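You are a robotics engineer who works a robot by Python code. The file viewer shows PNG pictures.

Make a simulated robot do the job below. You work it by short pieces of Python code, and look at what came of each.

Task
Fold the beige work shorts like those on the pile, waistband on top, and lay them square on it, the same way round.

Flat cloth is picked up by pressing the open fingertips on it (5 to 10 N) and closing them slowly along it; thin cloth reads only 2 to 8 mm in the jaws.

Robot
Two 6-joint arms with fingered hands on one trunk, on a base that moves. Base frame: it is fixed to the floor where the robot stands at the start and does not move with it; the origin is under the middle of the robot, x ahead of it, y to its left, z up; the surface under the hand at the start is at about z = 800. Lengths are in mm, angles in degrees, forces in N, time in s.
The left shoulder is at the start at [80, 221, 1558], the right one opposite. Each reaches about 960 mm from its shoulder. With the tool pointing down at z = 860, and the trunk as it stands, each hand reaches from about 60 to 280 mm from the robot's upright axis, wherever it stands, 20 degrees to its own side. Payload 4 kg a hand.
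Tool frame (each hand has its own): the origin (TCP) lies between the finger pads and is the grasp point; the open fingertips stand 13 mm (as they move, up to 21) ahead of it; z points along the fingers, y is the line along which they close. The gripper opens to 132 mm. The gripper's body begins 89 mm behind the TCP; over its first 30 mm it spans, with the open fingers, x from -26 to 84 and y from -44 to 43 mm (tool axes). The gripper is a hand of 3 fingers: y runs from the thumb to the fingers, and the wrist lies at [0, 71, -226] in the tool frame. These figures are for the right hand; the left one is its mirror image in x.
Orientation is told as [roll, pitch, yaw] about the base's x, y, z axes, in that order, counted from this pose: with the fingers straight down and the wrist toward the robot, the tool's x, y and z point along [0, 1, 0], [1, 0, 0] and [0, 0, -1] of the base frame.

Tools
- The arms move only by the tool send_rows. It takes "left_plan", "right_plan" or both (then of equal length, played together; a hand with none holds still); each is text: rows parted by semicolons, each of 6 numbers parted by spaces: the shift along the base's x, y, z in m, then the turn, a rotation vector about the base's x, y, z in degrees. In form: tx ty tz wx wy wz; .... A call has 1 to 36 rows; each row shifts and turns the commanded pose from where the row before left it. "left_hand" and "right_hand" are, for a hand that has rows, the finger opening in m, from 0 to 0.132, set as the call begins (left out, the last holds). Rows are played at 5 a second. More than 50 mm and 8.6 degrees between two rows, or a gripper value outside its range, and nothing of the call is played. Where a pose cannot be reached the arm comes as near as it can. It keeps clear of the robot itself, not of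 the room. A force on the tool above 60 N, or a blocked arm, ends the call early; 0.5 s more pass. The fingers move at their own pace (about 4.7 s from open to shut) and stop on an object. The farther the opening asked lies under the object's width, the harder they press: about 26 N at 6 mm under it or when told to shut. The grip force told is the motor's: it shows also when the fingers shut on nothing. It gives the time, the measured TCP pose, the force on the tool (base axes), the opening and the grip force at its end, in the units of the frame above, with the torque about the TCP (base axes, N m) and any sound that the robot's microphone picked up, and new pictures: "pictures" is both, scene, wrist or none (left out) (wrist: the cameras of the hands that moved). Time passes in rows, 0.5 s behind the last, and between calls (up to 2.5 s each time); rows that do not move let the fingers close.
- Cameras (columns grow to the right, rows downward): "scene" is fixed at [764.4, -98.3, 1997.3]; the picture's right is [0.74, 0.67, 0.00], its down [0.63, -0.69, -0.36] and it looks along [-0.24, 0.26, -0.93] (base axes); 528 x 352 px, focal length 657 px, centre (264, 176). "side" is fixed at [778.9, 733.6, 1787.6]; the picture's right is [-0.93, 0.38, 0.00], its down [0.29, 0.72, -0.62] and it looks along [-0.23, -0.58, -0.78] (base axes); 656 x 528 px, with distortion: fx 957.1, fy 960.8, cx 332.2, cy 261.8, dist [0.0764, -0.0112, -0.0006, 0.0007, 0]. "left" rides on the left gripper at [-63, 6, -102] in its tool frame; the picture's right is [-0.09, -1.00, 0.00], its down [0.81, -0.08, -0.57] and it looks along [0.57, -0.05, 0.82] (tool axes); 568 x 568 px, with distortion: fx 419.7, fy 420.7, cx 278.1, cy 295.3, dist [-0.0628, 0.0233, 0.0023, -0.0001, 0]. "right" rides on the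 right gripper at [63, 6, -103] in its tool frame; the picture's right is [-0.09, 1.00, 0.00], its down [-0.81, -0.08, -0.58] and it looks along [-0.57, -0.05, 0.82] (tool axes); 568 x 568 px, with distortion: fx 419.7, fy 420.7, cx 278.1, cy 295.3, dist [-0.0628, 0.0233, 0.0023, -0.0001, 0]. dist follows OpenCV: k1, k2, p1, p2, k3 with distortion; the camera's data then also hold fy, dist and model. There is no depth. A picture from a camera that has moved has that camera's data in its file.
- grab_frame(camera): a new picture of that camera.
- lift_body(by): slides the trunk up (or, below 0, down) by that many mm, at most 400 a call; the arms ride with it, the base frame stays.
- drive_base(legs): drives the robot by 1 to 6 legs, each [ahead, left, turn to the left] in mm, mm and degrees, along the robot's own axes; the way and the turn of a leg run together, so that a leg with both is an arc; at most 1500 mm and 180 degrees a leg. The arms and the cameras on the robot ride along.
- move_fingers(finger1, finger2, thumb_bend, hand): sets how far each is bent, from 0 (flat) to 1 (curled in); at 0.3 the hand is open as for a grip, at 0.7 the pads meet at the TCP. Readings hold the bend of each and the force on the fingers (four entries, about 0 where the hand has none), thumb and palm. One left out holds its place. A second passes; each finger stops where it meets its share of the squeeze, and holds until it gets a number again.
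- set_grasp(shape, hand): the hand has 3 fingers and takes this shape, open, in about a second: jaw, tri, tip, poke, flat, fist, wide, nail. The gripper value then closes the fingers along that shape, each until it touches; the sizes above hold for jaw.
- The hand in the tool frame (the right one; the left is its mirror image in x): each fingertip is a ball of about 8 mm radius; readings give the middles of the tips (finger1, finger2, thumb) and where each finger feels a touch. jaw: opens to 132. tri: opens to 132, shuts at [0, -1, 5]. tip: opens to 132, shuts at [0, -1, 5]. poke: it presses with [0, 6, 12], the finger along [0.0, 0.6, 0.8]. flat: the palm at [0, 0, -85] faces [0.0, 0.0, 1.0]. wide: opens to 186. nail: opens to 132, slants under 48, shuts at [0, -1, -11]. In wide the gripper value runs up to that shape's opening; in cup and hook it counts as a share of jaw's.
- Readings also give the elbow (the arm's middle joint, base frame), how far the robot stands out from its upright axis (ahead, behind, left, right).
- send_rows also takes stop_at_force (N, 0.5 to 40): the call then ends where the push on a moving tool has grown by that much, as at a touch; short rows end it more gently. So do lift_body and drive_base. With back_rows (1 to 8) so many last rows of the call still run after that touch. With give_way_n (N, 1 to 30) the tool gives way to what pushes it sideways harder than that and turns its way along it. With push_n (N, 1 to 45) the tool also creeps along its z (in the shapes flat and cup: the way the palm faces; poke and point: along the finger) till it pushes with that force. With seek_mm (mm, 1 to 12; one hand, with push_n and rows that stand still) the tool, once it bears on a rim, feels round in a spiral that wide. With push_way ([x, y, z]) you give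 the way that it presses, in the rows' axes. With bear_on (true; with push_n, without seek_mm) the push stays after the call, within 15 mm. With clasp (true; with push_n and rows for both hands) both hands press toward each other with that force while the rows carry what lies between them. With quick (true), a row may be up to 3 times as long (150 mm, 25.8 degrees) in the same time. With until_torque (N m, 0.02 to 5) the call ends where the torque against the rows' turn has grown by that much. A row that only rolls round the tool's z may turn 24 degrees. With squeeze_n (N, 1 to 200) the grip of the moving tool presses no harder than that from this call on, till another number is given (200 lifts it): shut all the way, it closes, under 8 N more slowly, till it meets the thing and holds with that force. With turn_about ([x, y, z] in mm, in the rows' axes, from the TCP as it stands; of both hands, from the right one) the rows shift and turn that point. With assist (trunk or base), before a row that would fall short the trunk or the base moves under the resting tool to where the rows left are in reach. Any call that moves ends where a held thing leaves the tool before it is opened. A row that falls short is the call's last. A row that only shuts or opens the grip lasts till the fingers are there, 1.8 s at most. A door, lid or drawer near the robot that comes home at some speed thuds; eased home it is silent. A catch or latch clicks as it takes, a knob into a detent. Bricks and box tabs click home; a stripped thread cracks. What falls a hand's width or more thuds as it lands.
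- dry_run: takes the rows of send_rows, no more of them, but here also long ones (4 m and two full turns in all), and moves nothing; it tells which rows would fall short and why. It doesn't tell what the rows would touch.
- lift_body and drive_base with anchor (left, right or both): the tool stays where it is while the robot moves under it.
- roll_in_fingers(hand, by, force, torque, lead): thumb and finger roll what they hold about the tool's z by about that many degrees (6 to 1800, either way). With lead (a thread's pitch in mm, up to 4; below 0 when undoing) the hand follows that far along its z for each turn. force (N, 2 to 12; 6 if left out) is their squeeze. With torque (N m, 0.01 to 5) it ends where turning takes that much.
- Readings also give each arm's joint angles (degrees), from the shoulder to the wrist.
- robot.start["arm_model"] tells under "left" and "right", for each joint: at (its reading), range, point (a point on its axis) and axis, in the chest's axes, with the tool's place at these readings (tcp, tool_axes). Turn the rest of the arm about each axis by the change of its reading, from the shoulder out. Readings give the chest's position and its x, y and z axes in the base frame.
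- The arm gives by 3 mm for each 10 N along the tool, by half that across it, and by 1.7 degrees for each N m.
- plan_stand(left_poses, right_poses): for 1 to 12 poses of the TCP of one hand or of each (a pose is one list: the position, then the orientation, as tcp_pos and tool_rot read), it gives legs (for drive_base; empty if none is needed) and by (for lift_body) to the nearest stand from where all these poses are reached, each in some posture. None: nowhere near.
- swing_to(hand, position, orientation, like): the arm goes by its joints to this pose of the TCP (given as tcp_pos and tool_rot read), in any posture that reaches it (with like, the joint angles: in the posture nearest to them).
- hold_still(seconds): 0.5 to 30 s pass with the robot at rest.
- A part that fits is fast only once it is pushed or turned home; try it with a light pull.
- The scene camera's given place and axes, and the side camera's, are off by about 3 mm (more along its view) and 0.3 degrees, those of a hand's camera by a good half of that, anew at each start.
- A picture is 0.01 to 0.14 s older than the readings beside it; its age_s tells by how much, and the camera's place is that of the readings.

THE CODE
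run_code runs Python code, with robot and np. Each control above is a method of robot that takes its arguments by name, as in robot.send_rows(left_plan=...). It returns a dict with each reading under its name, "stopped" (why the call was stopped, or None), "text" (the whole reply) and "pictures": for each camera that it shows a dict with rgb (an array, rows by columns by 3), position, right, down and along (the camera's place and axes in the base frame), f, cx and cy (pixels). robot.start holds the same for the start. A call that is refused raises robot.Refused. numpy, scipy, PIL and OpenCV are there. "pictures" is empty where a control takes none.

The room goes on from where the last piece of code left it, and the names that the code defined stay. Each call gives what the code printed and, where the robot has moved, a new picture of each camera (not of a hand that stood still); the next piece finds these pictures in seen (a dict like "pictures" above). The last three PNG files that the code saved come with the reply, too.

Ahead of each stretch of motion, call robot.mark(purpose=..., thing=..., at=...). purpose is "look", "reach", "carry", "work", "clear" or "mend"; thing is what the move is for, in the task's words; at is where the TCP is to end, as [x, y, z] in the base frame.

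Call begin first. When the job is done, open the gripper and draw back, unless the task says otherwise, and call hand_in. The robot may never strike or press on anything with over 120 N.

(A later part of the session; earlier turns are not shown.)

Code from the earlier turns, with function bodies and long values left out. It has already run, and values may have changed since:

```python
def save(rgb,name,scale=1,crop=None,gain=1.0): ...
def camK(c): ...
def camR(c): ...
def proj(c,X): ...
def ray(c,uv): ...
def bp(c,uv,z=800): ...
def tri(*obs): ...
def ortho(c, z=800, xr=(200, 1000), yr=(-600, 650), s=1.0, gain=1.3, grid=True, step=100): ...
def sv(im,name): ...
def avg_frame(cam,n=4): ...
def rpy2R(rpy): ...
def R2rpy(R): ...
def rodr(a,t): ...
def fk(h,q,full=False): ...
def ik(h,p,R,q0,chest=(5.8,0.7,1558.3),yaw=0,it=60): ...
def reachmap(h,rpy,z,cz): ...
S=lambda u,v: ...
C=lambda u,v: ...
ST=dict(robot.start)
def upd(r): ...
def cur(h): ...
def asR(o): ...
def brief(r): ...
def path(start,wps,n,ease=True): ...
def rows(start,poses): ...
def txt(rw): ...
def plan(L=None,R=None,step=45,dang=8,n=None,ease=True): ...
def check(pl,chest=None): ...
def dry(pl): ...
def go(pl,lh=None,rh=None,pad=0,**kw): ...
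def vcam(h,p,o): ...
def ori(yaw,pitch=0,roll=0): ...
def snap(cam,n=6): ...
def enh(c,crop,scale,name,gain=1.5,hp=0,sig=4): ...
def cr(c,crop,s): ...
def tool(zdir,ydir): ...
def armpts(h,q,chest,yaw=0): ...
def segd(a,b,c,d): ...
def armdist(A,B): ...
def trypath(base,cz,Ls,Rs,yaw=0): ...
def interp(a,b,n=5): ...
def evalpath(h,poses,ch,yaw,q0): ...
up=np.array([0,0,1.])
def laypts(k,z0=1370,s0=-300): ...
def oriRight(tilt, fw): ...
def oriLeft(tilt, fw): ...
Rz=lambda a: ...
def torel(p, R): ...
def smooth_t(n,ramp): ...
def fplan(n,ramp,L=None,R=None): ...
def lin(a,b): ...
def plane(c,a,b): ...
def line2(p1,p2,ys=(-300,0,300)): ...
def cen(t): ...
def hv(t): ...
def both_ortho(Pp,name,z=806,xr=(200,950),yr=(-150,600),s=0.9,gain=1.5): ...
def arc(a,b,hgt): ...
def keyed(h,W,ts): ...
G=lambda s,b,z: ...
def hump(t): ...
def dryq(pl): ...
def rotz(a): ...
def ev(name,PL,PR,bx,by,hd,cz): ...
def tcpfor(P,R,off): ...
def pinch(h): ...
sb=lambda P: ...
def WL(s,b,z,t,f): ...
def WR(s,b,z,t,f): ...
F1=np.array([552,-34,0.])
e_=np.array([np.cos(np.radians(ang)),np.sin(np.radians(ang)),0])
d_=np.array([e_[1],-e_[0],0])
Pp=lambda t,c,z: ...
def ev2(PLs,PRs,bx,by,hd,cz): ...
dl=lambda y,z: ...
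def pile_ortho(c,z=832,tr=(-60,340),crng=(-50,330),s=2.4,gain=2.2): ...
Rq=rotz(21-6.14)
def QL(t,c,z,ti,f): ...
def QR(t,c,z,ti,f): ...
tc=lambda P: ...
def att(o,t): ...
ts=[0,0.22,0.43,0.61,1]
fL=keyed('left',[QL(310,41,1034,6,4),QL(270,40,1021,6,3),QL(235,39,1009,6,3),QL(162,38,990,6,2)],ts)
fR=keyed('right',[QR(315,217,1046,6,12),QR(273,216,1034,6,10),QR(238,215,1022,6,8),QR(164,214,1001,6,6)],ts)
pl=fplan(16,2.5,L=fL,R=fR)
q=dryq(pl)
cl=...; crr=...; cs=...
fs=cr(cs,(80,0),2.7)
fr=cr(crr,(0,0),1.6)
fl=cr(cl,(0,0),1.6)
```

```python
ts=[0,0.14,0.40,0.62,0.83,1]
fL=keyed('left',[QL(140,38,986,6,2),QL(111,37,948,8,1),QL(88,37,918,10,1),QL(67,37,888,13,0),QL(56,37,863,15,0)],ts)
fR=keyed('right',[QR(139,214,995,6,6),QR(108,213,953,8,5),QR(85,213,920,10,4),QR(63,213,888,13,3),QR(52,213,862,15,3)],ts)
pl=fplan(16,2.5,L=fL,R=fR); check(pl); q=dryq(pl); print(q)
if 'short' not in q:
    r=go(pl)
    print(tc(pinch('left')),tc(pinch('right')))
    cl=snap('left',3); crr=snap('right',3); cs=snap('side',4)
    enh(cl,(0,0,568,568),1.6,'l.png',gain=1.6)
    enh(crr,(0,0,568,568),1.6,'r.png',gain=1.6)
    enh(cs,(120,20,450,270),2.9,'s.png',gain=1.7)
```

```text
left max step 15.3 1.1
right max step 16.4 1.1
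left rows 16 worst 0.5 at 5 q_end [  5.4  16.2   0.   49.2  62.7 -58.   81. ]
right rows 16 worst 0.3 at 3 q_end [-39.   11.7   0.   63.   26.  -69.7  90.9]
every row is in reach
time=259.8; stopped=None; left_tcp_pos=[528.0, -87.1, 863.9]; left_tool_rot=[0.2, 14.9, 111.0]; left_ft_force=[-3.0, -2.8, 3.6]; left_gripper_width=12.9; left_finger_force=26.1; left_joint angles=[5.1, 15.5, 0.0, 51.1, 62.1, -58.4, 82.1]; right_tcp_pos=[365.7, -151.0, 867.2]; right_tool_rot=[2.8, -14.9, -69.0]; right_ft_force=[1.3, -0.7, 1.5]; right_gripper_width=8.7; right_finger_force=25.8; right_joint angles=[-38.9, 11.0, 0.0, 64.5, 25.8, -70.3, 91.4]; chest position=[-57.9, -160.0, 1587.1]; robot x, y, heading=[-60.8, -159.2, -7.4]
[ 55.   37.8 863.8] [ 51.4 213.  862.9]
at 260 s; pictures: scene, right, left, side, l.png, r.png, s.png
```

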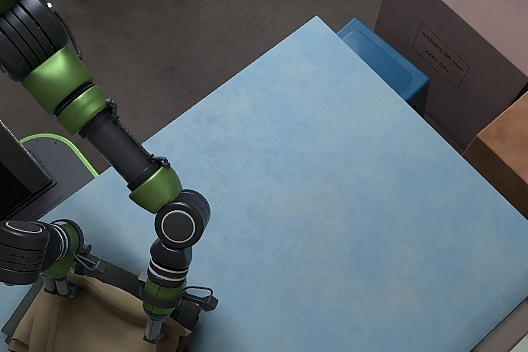

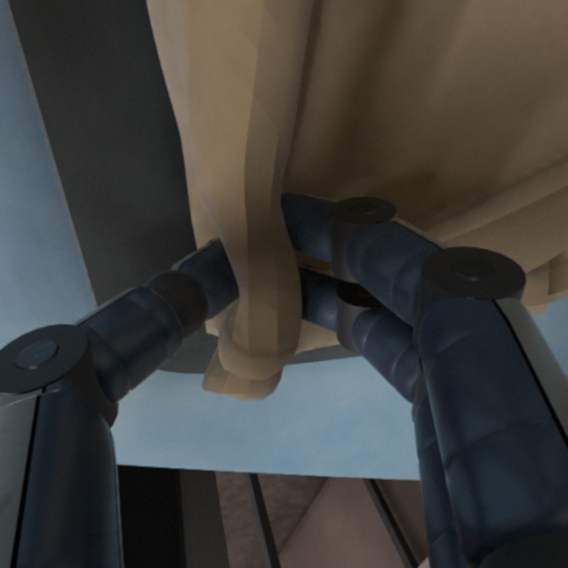

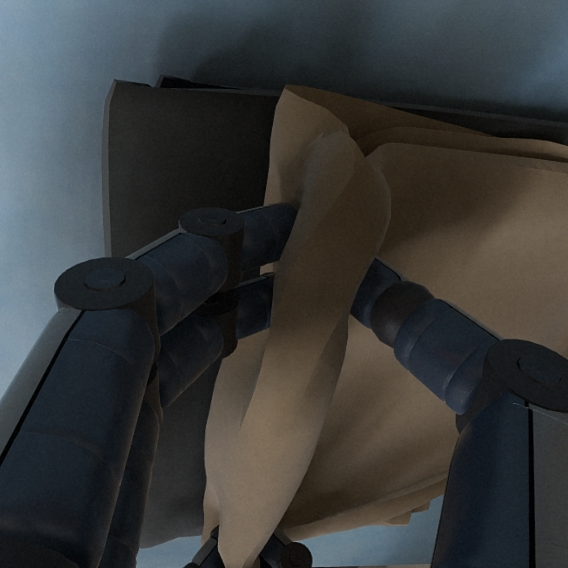

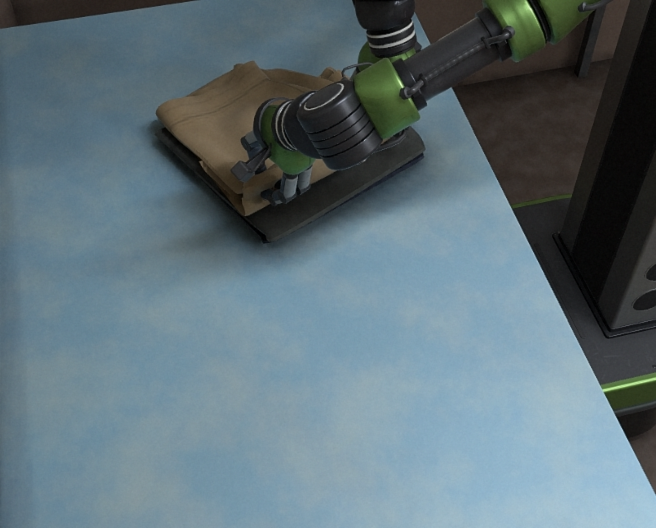

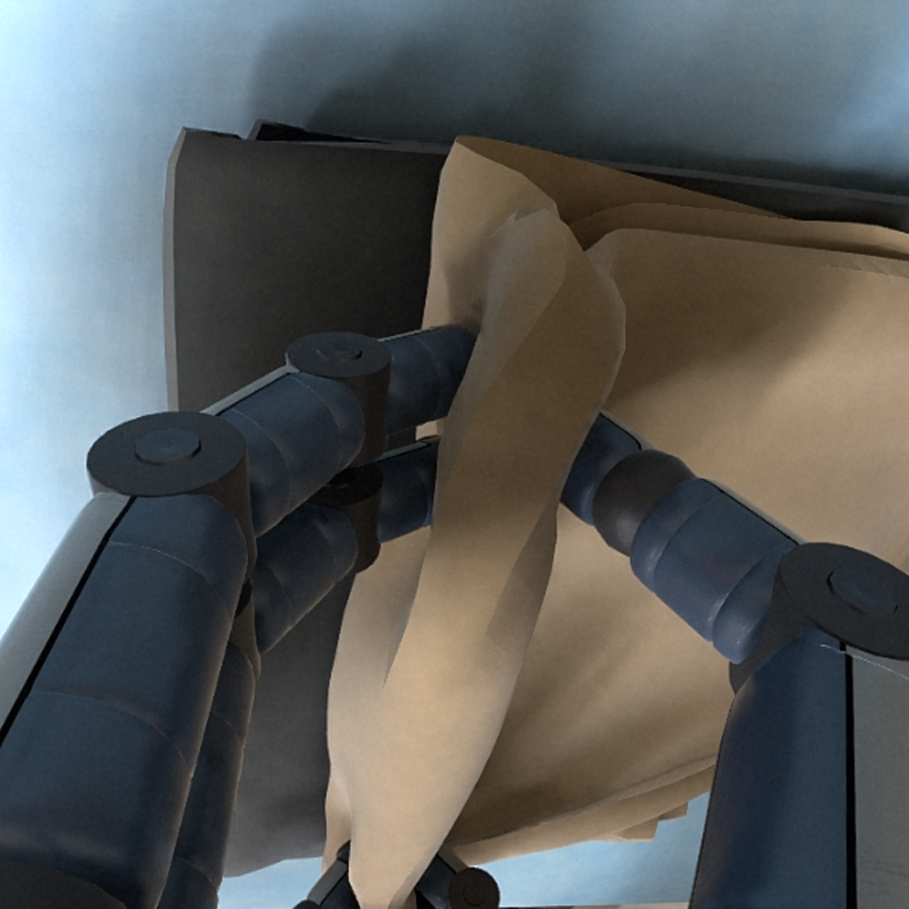

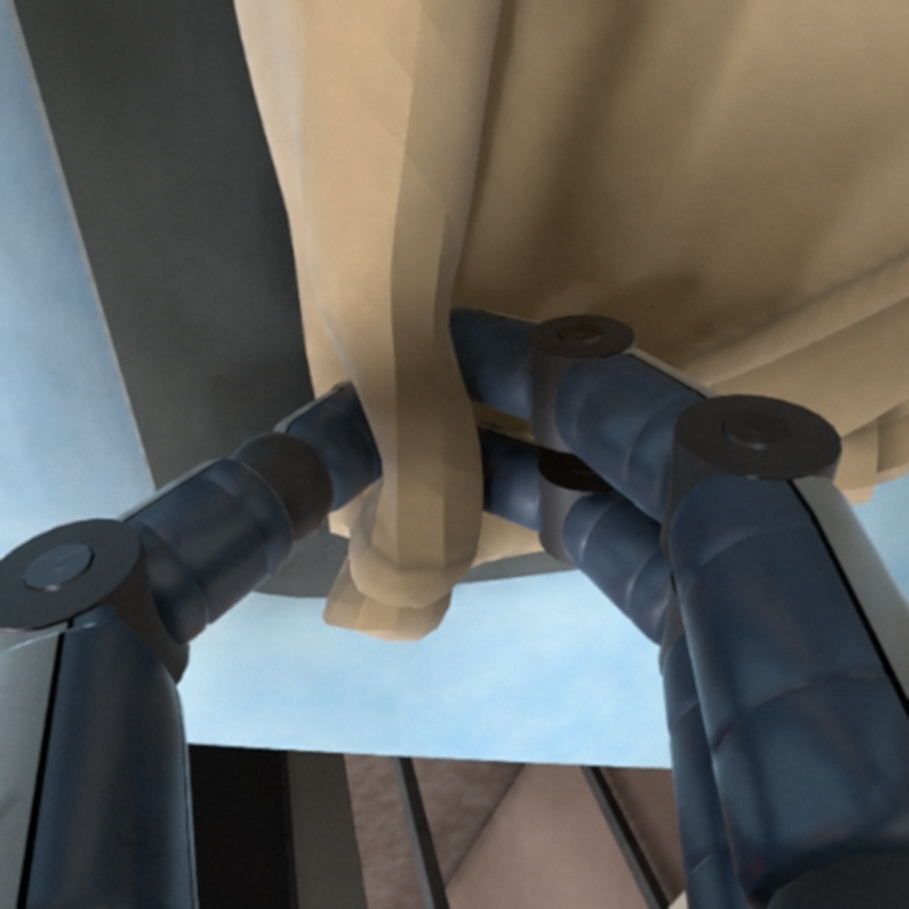

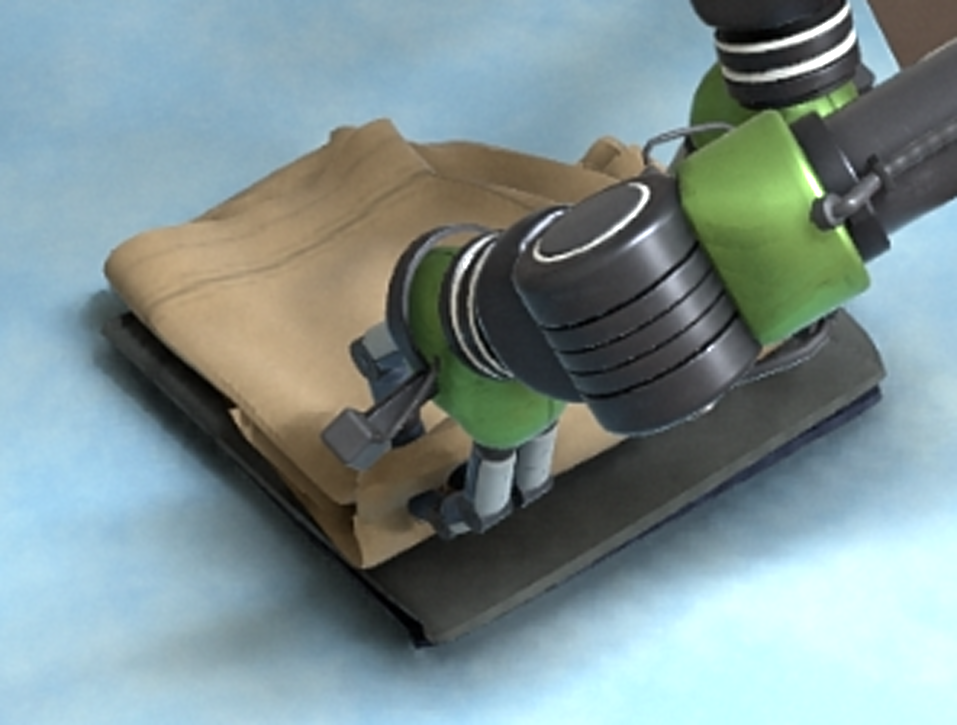

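```python
fs=cr(cs,(120,20),2.9); fr=cr(crr,(0,0),1.6); fl=cr(cl,(0,0),1.6)
for z in (840,850,860,870):
    print(z,'waist',[tc(bp(*fs(*uv),z))[:2] for uv in [(105,262),(122,243),(200,215),(320,148),(335,130),(385,119)]],'hem near',tc(bp(*fs(605,138),z))[:2],'top hem far',tc(bp(*fs(230,408),z))[:2])
for z in (836,846,856):
    print(z,'R hem',[tc(bp(*fr(*uv),z))[:2] for uv in [(870,500),(876,418)]],'L hem',[tc(bp(*fl(*uv),z))[:2] for uv in [(655,838),(688,815)]],'L far',[tc(bp(*fl(*uv),z))[:2] for uv in [(456,136),(790,218),(908,232),(620,229),(908,262)]])
print('far corner',tc(tri(fl(456,136),fs(362,568))[0]))
print('pile',[tc(bp(*fl(*uv),830)) for uv in [(183,128),(163,250),(908,190)]],[tc(bp(*fr(*uv),830)) for uv in [(12,0),(152,490)]])
sv(pile_ortho(cs,850,gain=1.6),'p.png')
```

```text
840 waist [array([294.9,  17.5]), array([301.2,  31.6]), array([293.5,  73.4]), array([296.4, 150.2]), array([302.8, 164.5]), array([293.3, 189.7])] hem near [208.5 268.6] top hem far [172.6   7.4]
850 waist [array([284.8,  12.5]), array([291. ,  26.6]), array([283.4,  67.9]), array([286.2, 143.9]), array([292.6, 158. ]), array([283.2, 183. ])] hem near [199.3 261. ] top hem far [163.8   2.6]
860 waist [array([274.7,   7.6]), array([280.8,  21.5]), array([273.4,  62.4]), array([276.1, 137.5]), array([282.4, 151.5]), array([273.1, 176.2])] hem near [190.1 253.4] top hem far [155.   -2.2]
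870 waist [array([264.6,   2.7]), array([270.6,  16.4]), array([263.3,  56.9]), array([266. , 131.2]), array([272.2, 145.1]), array([263. , 169.5])] hem near [180.9 245.9] top hem far [146.1  -7. ]
836 R hem [array([201. , 277.6]), array([192.2, 247. ])] L hem [array([205. , 302.2]), array([217.3, 284. ])] L far [array([46.2, -5.3]), array([125.2,   1.7]), array([161.1,   1.3]), array([84.,  8.]), array([166. ,   8.2])]
846 R hem [array([188.4, 268.6]), array([180.2, 240.3])] L hem [array([189.3, 276.3]), array([200.6, 259.6])] L far [array([43.2, -6.7]), array([115.8,  -0.2]), array([148.9,  -0.6]), array([77.9,  5.6]), array([153.4,   5.8])]
856 R hem [array([175.7, 259.6]), array([168.2, 233.6])] L hem [array([173.5, 250.4]), array([183.9, 235.1])] L far [array([40.1, -8. ]), array([106.5,  -2.1]), array([136.7,  -2.5]), array([71.8,  3.2]), array([140.8,   3.4])]
far corner [ 42.6  -8.4 850.7]
pile [array([ -0.1,  -0.8, 830. ]), array([ -4.7,  20.4, 830. ]), array([161.8,  -7. , 830. ])] [array([ -4.8, 143.2, 830. ]), array([ -5.5, 236.9, 830. ])]
at 260 s; pictures: p.png
```

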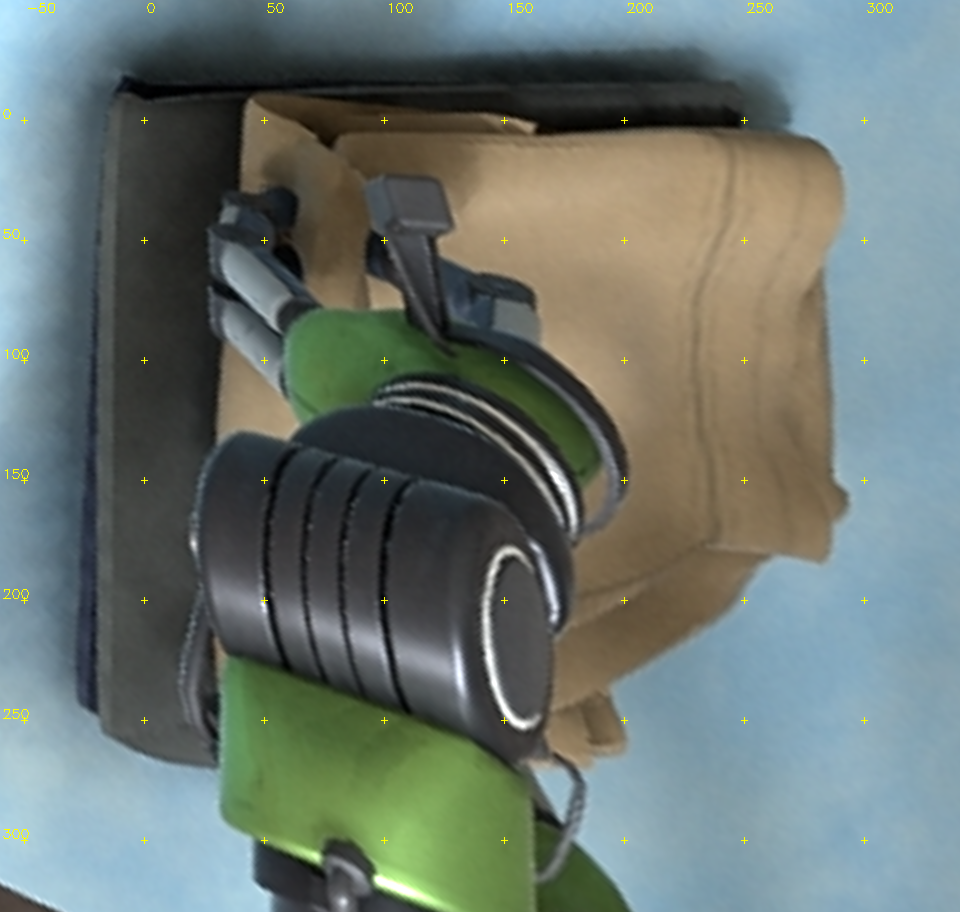

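```python
pl=plan(L=[QL(40,39,862,21,0)],R=[QR(38,214,861,20,3)],step=5,dang=2,n=4); q=dryq(pl); print(q)
if 'short' not in q:
    r=go(pl)
    print(tc(pinch('left')),tc(pinch('right')))
    pL,RL=cur('left'); pR,RR=cur('right')
    robot.mark(purpose='clear',thing='beige work shorts on the pile',at=(pL-d_*45+up*110).round(0).tolist())
    rw=np.zeros((12,6)); rw[4:12,2]=0.0008
    r=upd(robot.send_rows(left_plan=txt(rw),right_plan=txt(rw),left_hand=0.09,right_hand=0.09)); brief(r)
    for h in('left','right'):
        p,R=cur(h); print(h,[tc(p+R@np.array(t)) for t in ST[h+'_fingertips']])
    cl=snap('left',3); crr=snap('right',3); cs=snap('side',4)
    enh(cl,(0,0,568,568),1.6,'l.png',gain=1.6)
    enh(crr,(0,0,568,568),1.6,'r.png',gain=1.6)
    enh(cs,(120,20,450,270),2.9,'s.png',gain=1.7)
```

```text
every row is in reach
time=261.2; stopped=None; left_tcp_pos=[523.1, -73.3, 860.7]; left_tool_rot=[0.0, 21.2, 111.2]; left_ft_force=[-3.0, -3.2, 2.4]; left_gripper_width=12.9; left_finger_force=25.7; left_joint angles=[9.5, 14.9, 0.0, 48.4, 70.0, -61.8, 73.2]; right_tcp_pos=[360.3, -138.0, 866.2]; right_tool_rot=[3.4, -19.9, -69.0]; right_ft_force=[1.1, -2.2, 2.2]; right_gripper_width=8.7; right_finger_force=25.6; right_joint angles=[-43.4, 12.0, 0.0, 63.1, 20.1, -68.2, 96.8]; chest position=[-57.8, -159.7, 1587.0]; robot x, y, heading=[-60.8, -159.2, -7.4]
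[ 40.6  38.4 861.9] [ 37.7 214.2 861.6]
time=264.8; stopped=None; left_tcp_pos=[523.2, -73.2, 866.1]; left_tool_rot=[0.2, 21.2, 111.2]; left_ft_force=[-2.5, -1.5, 2.1]; left_gripper_width=89.7; left_finger_force=0.0; left_joint angles=[9.5, 14.3, 0.0, 50.4, 69.3, -62.3, 74.8]; right_tcp_pos=[360.5, -138.0, 871.6]; right_tool_rot=[3.3, -19.9, -68.9]; right_ft_force=[0.2, -1.4, 0.0]; right_gripper_width=90.1; right_finger_force=0.0; right_joint angles=[-43.3, 11.6, 0.0, 64.5, 20.1, -69.2, 97.1]; chest position=[-57.7, -159.6, 1587.0]; robot x, y, heading=[-60.8, -159.2, -7.4]
left [array([-19.3,  30.2, 842.1]), array([-18.4,  54.2, 841.8]), array([ 80.8,  36.6, 882. ])]
right [array([ 90.2, 198.6, 885.5]), array([ 93.8, 222. , 884. ]), array([ -7.5, 216.5, 849.3])]
at 265 s; pictures: scene, right, left, side, l.png, r.png, s.png
```

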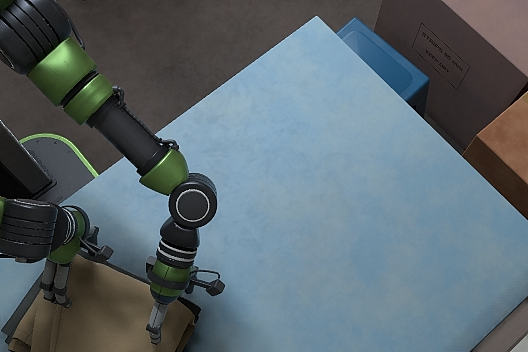

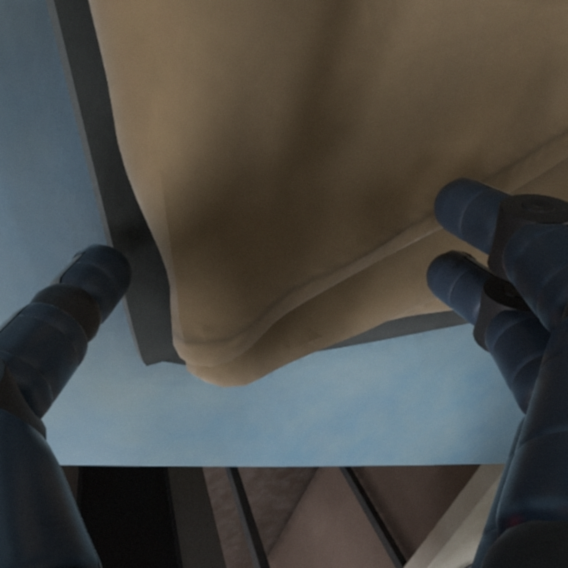

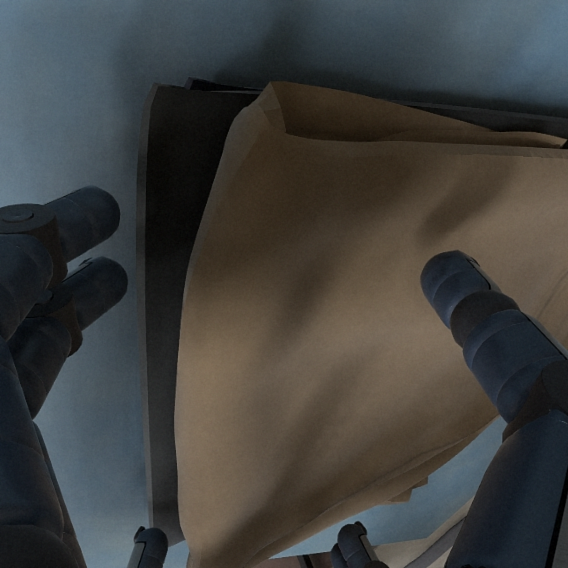

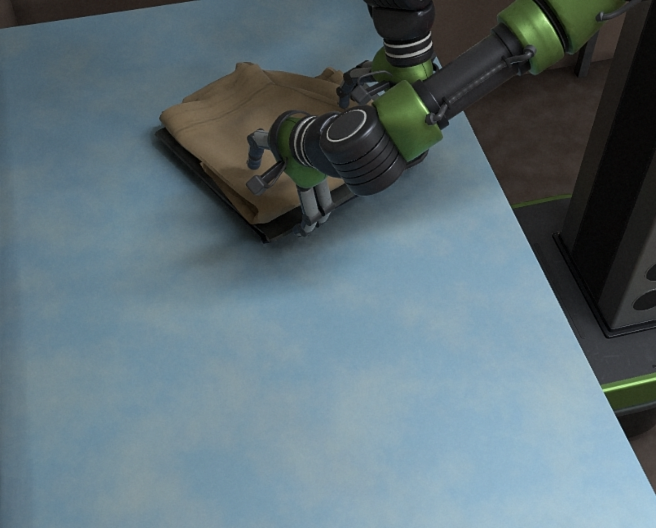

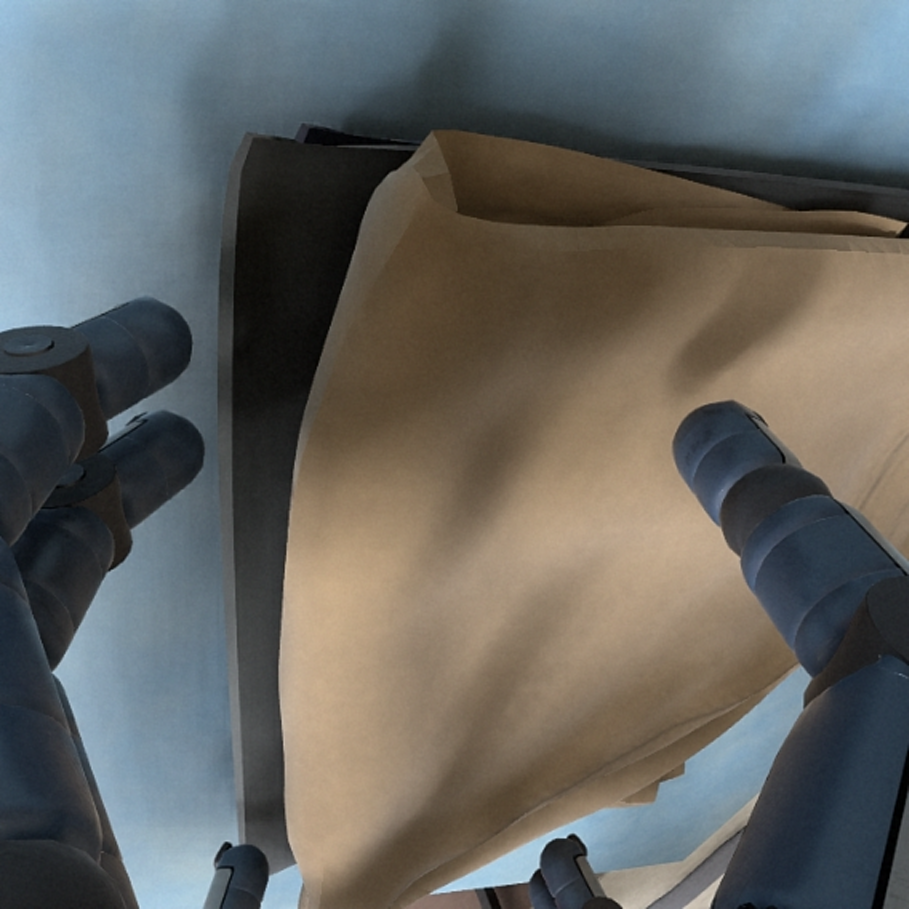

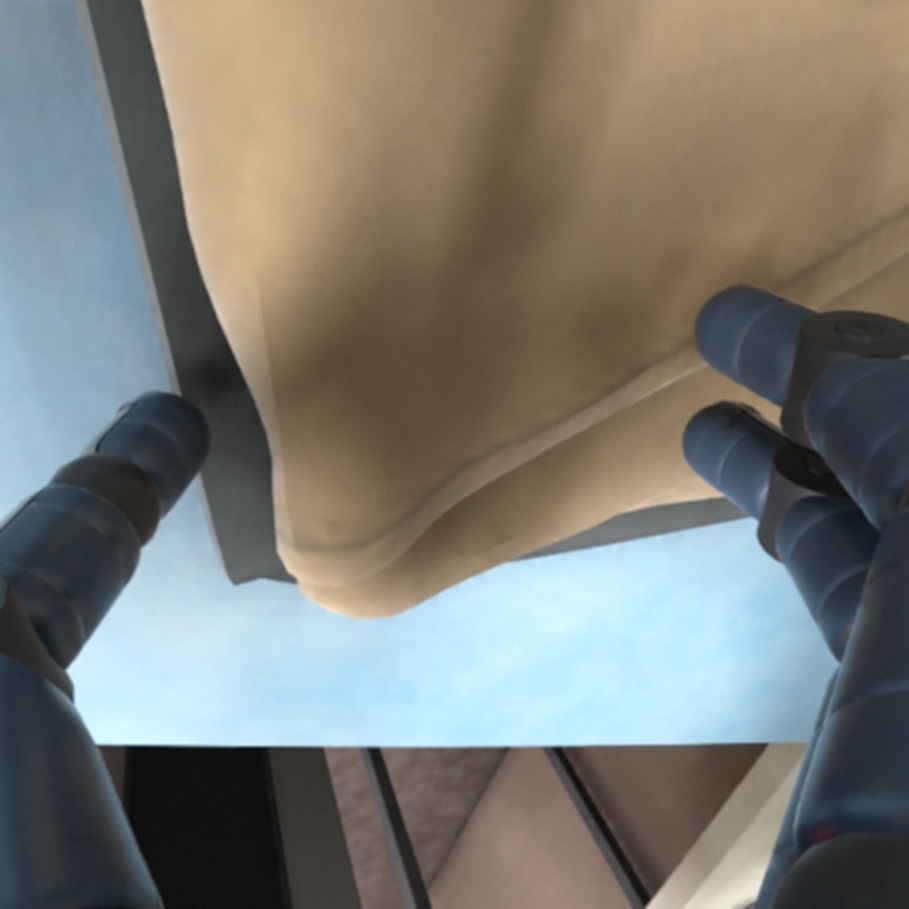

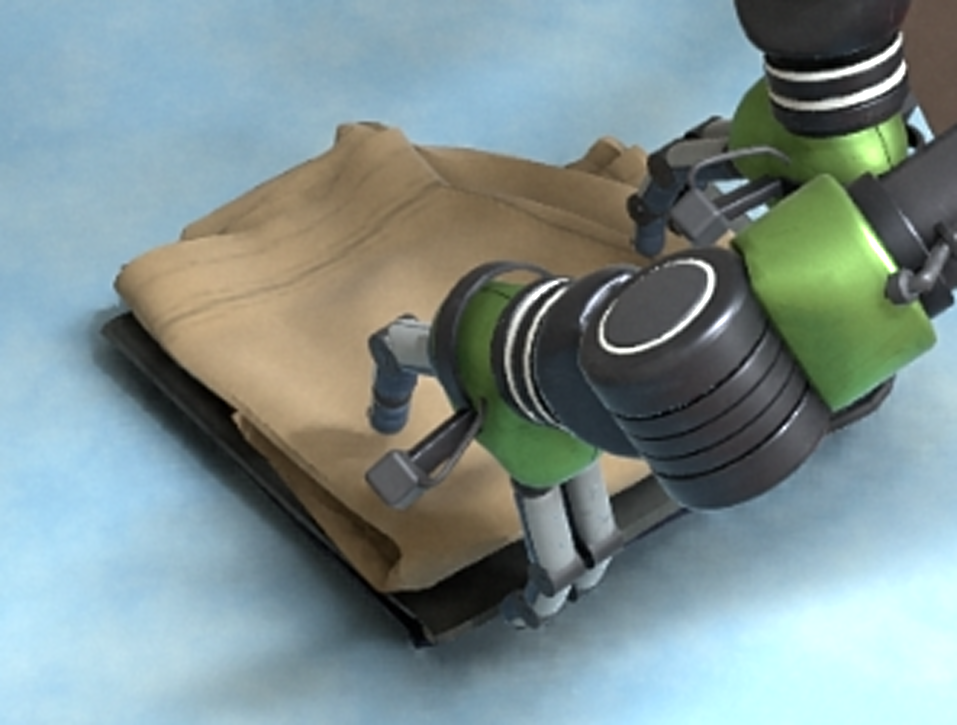

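```python
fs=cr(cs,(120,20),2.9); fr=cr(crr,(0,0),1.6); fl=cr(cl,(0,0),1.6)
for z in (850,858):
    print(z,'fold L',[tc(bp(*fl(*uv),z))[:2] for uv in [(433,130),(375,190),(335,300),(297,450),(280,650),(290,830)]],'R',[tc(bp(*fr(*uv),z))[:2] for uv in [(141,0),(188,220),(270,440),(278,545),(300,590),(360,618)]])
print('pile fold L',[tc(bp(*fl(*uv),828))[:2] for uv in [(245,133),(220,300),(228,650),(240,840)]],'R',[tc(bp(*fr(*uv),828))[:2] for uv in [(78,0),(170,370),(232,583)]])
X,e=tri(fl(433,130),fs(387,590)); print('far corner',tc(X),e)
X,e=tri(fl(457,212),fs(400,552)); print('top far',tc(X),e)
X,e=tri(fl(906,226),fs(232,412)); print('top leg hem',tc(X),e)
X,e=tri(fl(683,772),fs(605,138)); print('hem near',tc(X),e)
X,e=tri(fl(654,801),fs(640,150)); print('hem near2',tc(X),e)
for z in (845,855,865,875):
    print(z,'waist',[tc(bp(*fs(*uv),z))[:2] for uv in [(116,285),(122,268),(150,250),(190,228),(270,183),(338,128),(400,128),(445,185)]])
sv(pile_ortho(cs,858,gain=1.6),'p.png'); csc=snap('scene',6); sv(pile_ortho(csc,850,gain=1.9),'p2.png')
```

```text
850 fold L [array([25.4, -7.1]), array([16.8,  2.8]), array([11.5, 21.5]), array([ 5.9, 52. ]), array([  3.4, 109.2]), array([  7.4, 196.1])] R [array([  4.4, 146.4]), array([  4.7, 177.4]), array([ 11.5, 220.4]), array([  9. , 245.7]), array([ 11.8, 259.3]), array([ 24.6, 272.3])]
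858 fold L [array([22.2, -8.1]), array([14.3,  1. ]), array([ 9.3, 18.4]), array([ 4.2, 46.7]), array([ 1.9, 99.7]), array([  5.6, 180.3])] R [array([  4.5, 147.2]), array([  4.8, 176.2]), array([ 11.2, 216.4]), array([  8.9, 240.1]), array([ 11.5, 252.9]), array([ 23.5, 264.9])]
pile fold L [array([-0.9, -0.6]), array([-5.7, 30.1]), array([ -6.8, 131.5]), array([ -6.2, 237.1])] R [array([ -6. , 143.9]), array([ -5.7, 210.5]), array([ -3.9, 269.6])]
far corner [ 26.1  -7.5 849.4] [2.9247388011840183, 0.5702508724979561]
top far [ 21.5  -1.3 874.4] [5.436312128005373, 0.8982137435360961]
top leg hem [167.7   4.  839.8] [6.291535392064353, 1.9243252144718035]
hem near [206.9 267.7 841.2] [0.5018769677303728, 0.25107512785204683]
hem near2 [182.8 269.9 848.6] [0.8783757781519483, 0.46353194962301714]
845 waist [array([272.7,  10.1]), array([281. ,  19.1]), array([283.,  37.]), array([283.7,  61.4]), array([285.8, 111.7]), array([298. , 163.4]), array([277.6, 188.1]), array([228. , 179.3])]
855 waist [array([262.8,   5.2]), array([271. ,  14.1]), array([273. ,  31.8]), array([273.7,  56. ]), array([275.7, 105.7]), array([287.8, 156.9]), array([267.6, 181.3]), array([218.6, 172.6])]
865 waist [array([252.8,   0.4]), array([260.9,   9.2]), array([263. ,  26.7]), array([263.7,  50.6]), array([265.6,  99.8]), array([277.6, 150.4]), array([257.6, 174.6]), array([209.1, 165.9])]
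875 waist [array([242.9,  -4.5]), array([250.9,   4.2]), array([252.9,  21.5]), array([253.6,  45.1]), array([255.6,  93.9]), array([267.4, 143.9]), array([247.7, 167.8]), array([199.7, 159.3])]
at 265 s; pictures: p.png, p2.png
```

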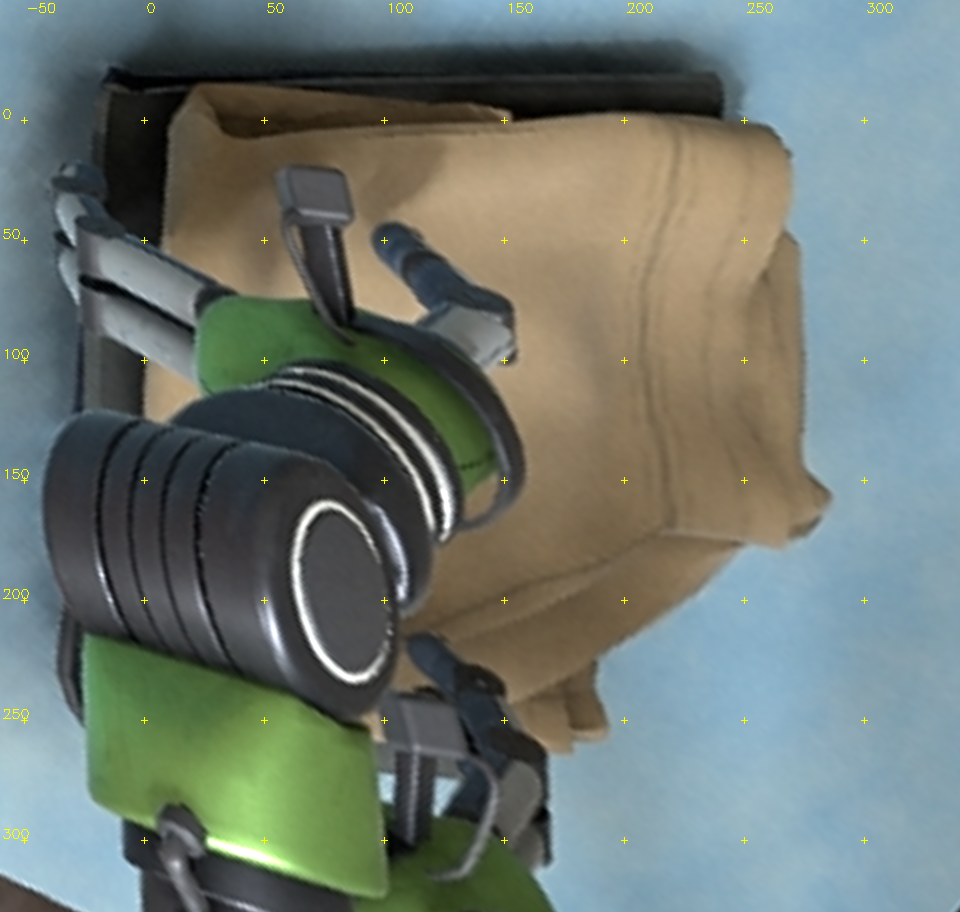

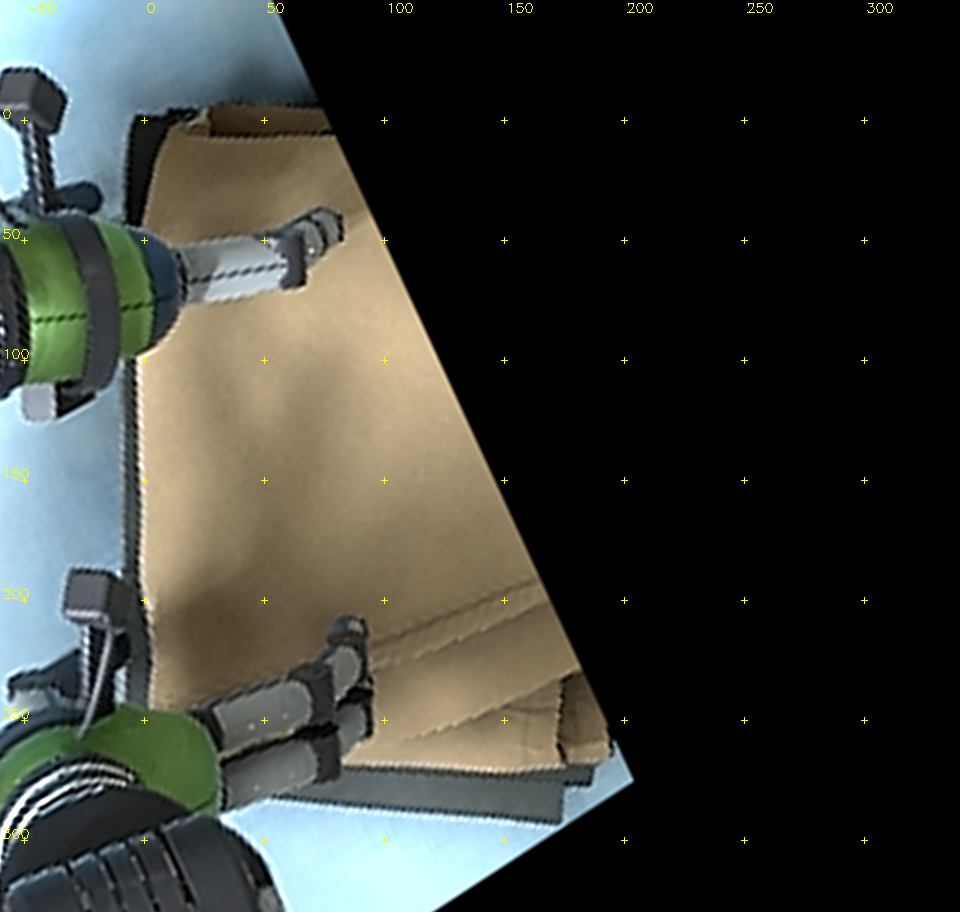

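```python
pL,RL=cur('left'); pR,RR=cur('right')
fL=keyed('left',[(pL-d_*10+up*45,RL),(pL+d_*5+up*165-e_*15,Rq@oriLeft(22,4))],[0,0.3,1])
fR=keyed('right',[(pR-d_*10+up*45,RR),(pR+d_*15+up*160-e_*25,Rq@oriRight(-18,8))],[0,0.3,1])
pl=fplan(9,2.5,L=fL,R=fR); check(pl); q=dryq(pl); print(q)
if 'short' not in q:
    r=go(pl)
    cl=snap('left',6); crr=snap('right',6); cs=snap('side',6)
    sv(pile_ortho(cl,850,gain=1.9),'p.png'); sv(pile_ortho(crr,850,gain=1.7),'p2.png')
    enh(cs,(120,20,450,270),2.9,'s.png',gain=1.7)
```

```text
left max step 27.9 0.9
right max step 27.9 1.1
left rows 9 worst 0.1 at 0 q_end [  8.    2.1   0.   93.9  58.  -72.1 103.2]
right rows 9 worst 0.1 at 0 q_end [-41.8   2.    0.  102.9  20.2 -93.2 102.5]
every row is in reach
time=266.9; stopped=None; left_tcp_pos=[510.2, -81.8, 1031.5]; left_tool_rot=[-4.0, 22.0, 111.0]; left_ft_force=[-2.4, -1.9, 2.1]; left_gripper_width=89.7; left_finger_force=0.0; left_joint angles=[7.9, 1.7, 0.0, 94.9, 58.0, -72.3, 103.3]; right_tcp_pos=[341.0, -159.9, 1031.8]; right_tool_rot=[7.8, -17.8, -68.9]; right_ft_force=[0.2, -1.8, -0.3]; right_gripper_width=90.1; right_finger_force=0.0; right_joint angles=[-41.8, 1.6, 0.0, 103.7, 20.2, -93.4, 102.8]; chest position=[-58.3, -160.0, 1587.0]; robot x, y, heading=[-60.8, -159.2, -7.4]
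at 267 s; pictures: scene, right, left, side, p.png, p2.png, s.png
```

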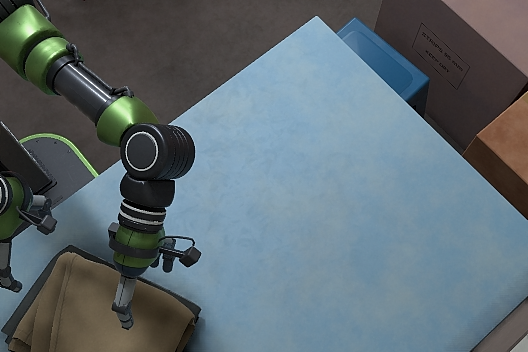

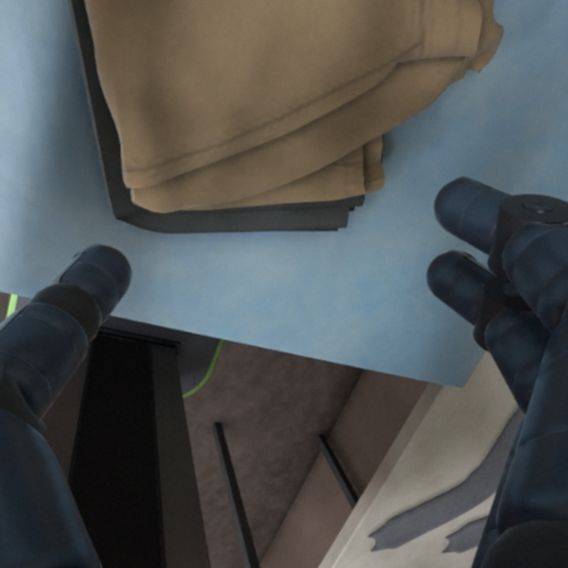

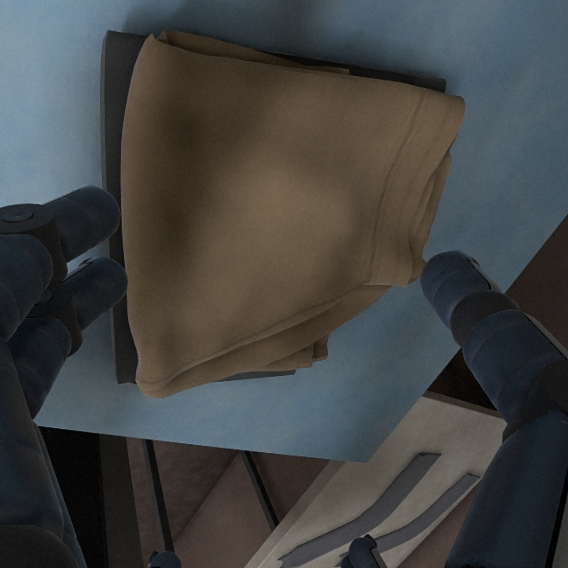

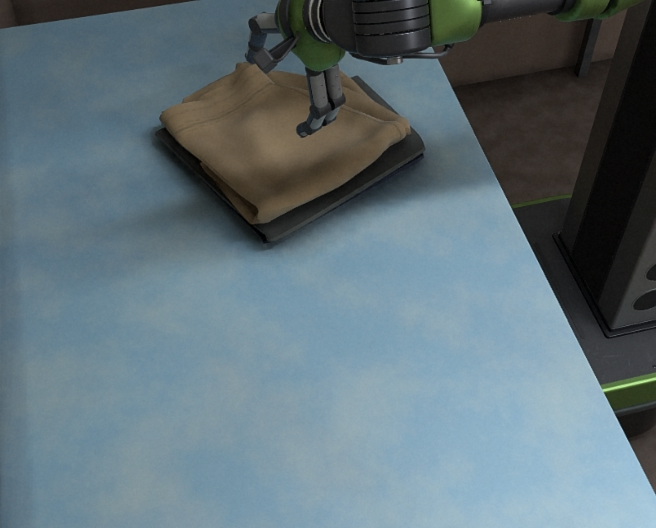

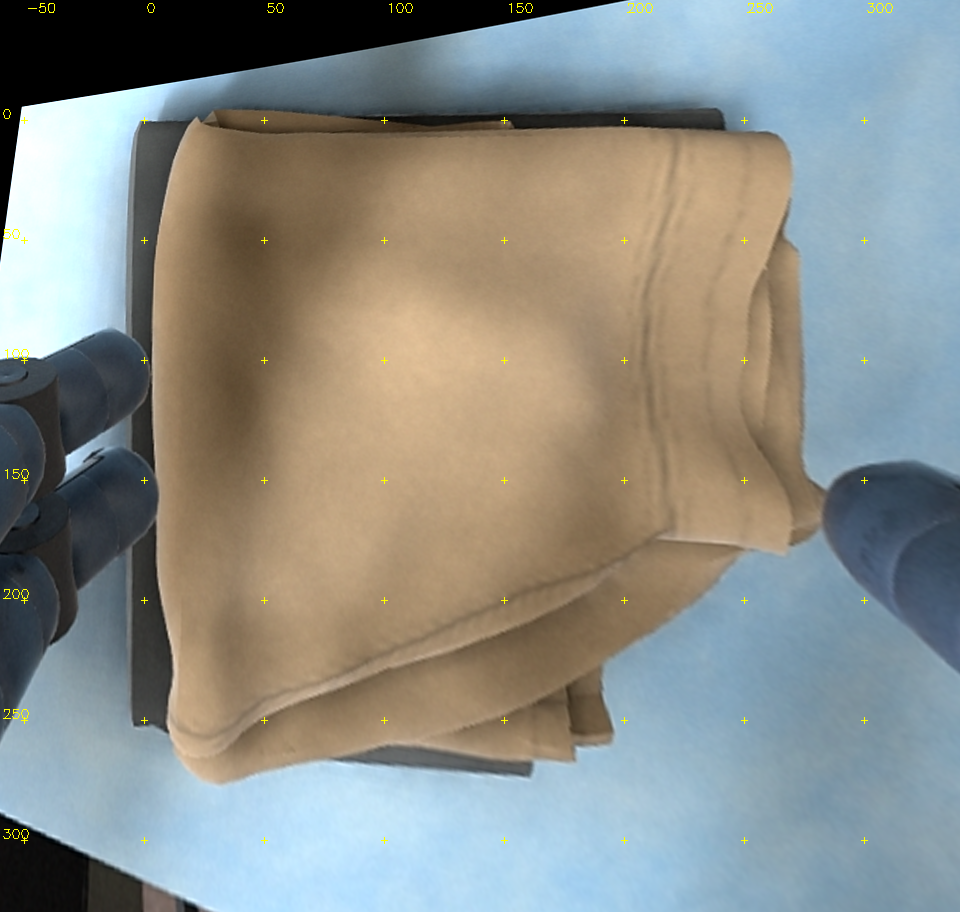

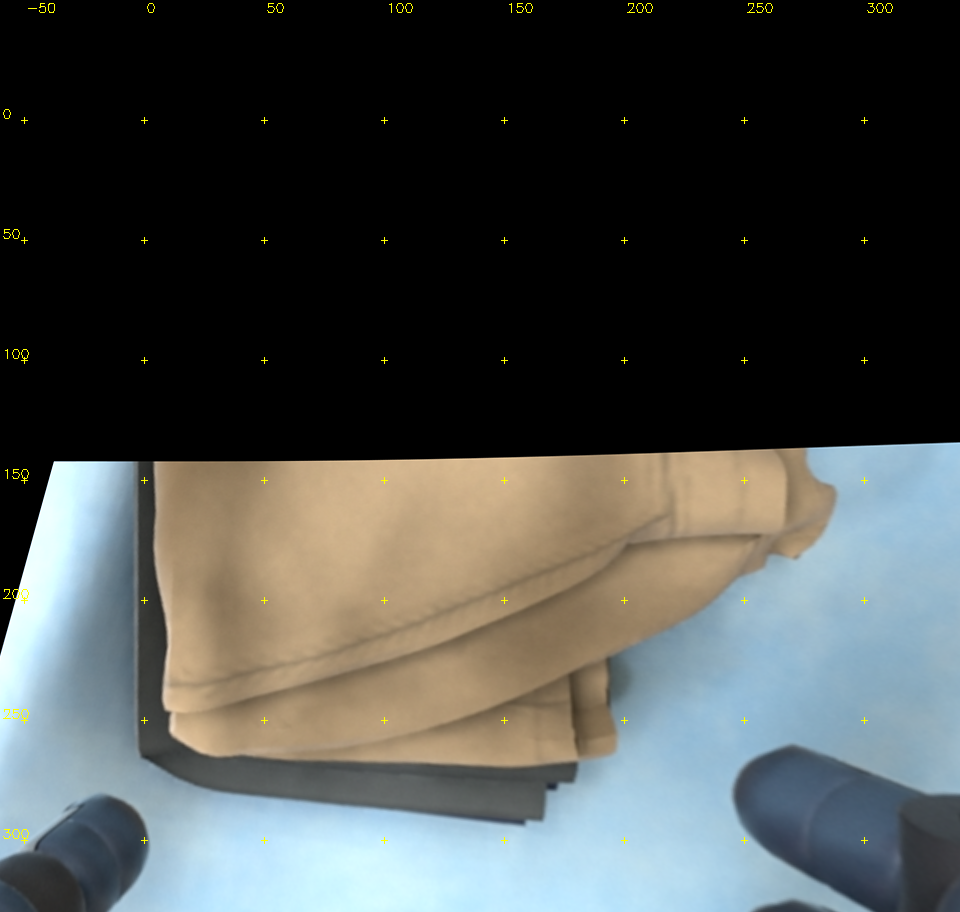

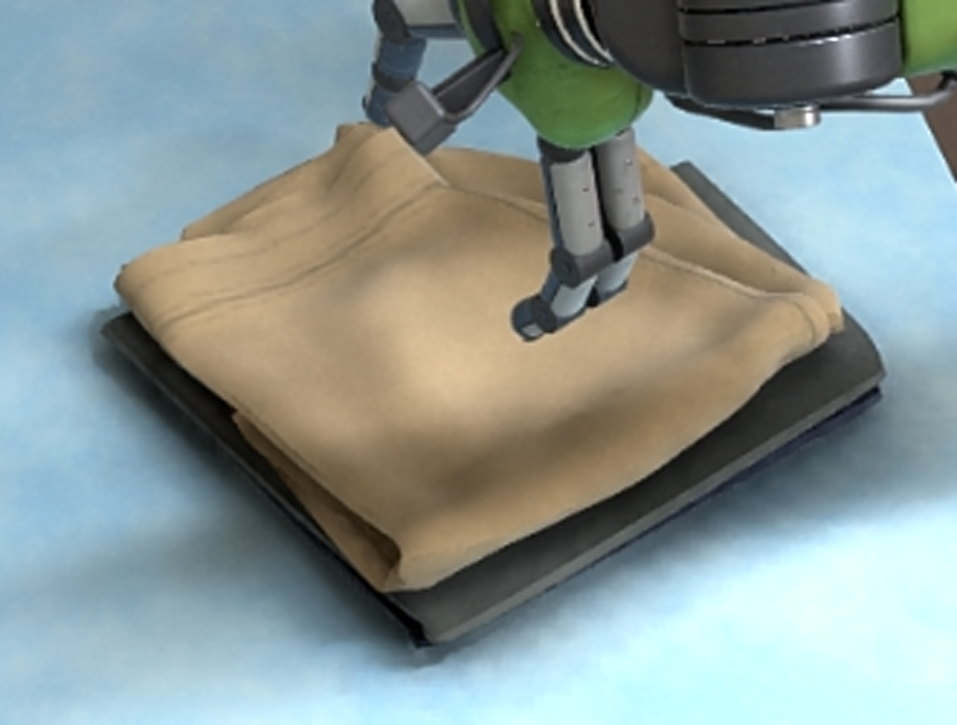

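```python
fs=cr(cs,(120,20),2.9)
for nm,obs in [('waist near outer',[(cl,(407,286)),(crr,(478,57)),fs(400,128)]),
               ('band seam near',[(cl,(364,283)),(crr,(421,57)),fs(445,185)]),
               ('waist far',[(cl,(463,100)),fs(124,266)]),
               ('band seam far',[(cl,(424,92)),fs(150,325)]),
               ('fold near outer',[(cl,(141,386)),(crr,(126,186)),fs(828,335)]),
               ('fold far',[(cl,(152,35)),fs(400,555)]),
               ('hem near lower',[(cl,(328,358)),(crr,(384,189))]),
               ('hem near upper',[(cl,(311,366)),(crr,(365,194))]),
               ('pile W1',[(cl,(445,80)),fs(104,330)]),
               ('pile F2',[(cl,(118,383)),(crr,(115,218)),fs(884,375)])]:
    X,e=tri(*obs); print(nm,tc(X),np.round(e,1))
enh(cl,(80,10,490,420),2.3,'l.png',gain=1.9)
csc=snap('scene',6); enh(csc,(0,230,220,352),4.4,'sc.png',gain=1.9)
```

```text
waist near outer [257.9 173.7 863.2] [1.9 0.1 1.2]
band seam near [217.7 173.1 852.3] [3.3 0.8 1.7]
waist far [250.5   6.8 869.7] [6.1 3.3]
band seam far [231.1   5.8 846.7] [6.  3.3]
fold near outer [ 10.5 242.4 865.3] [3.  1.6 1.2]
fold far [ 19.9  -1.7 874.1] [3.7 1.5]
hem near lower [203.1 266.9 841.4] [0.5 0.7]
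hem near upper [180.8 267.6 848.8] [0.7 1. ]
pile W1 [261.8  -5.1 829.3] [3.2 1.8]
pile F2 [ -3.5 269.5 830.2] [0.1 0.4 0.3]
at 267 s; pictures: l.png, sc.png
```

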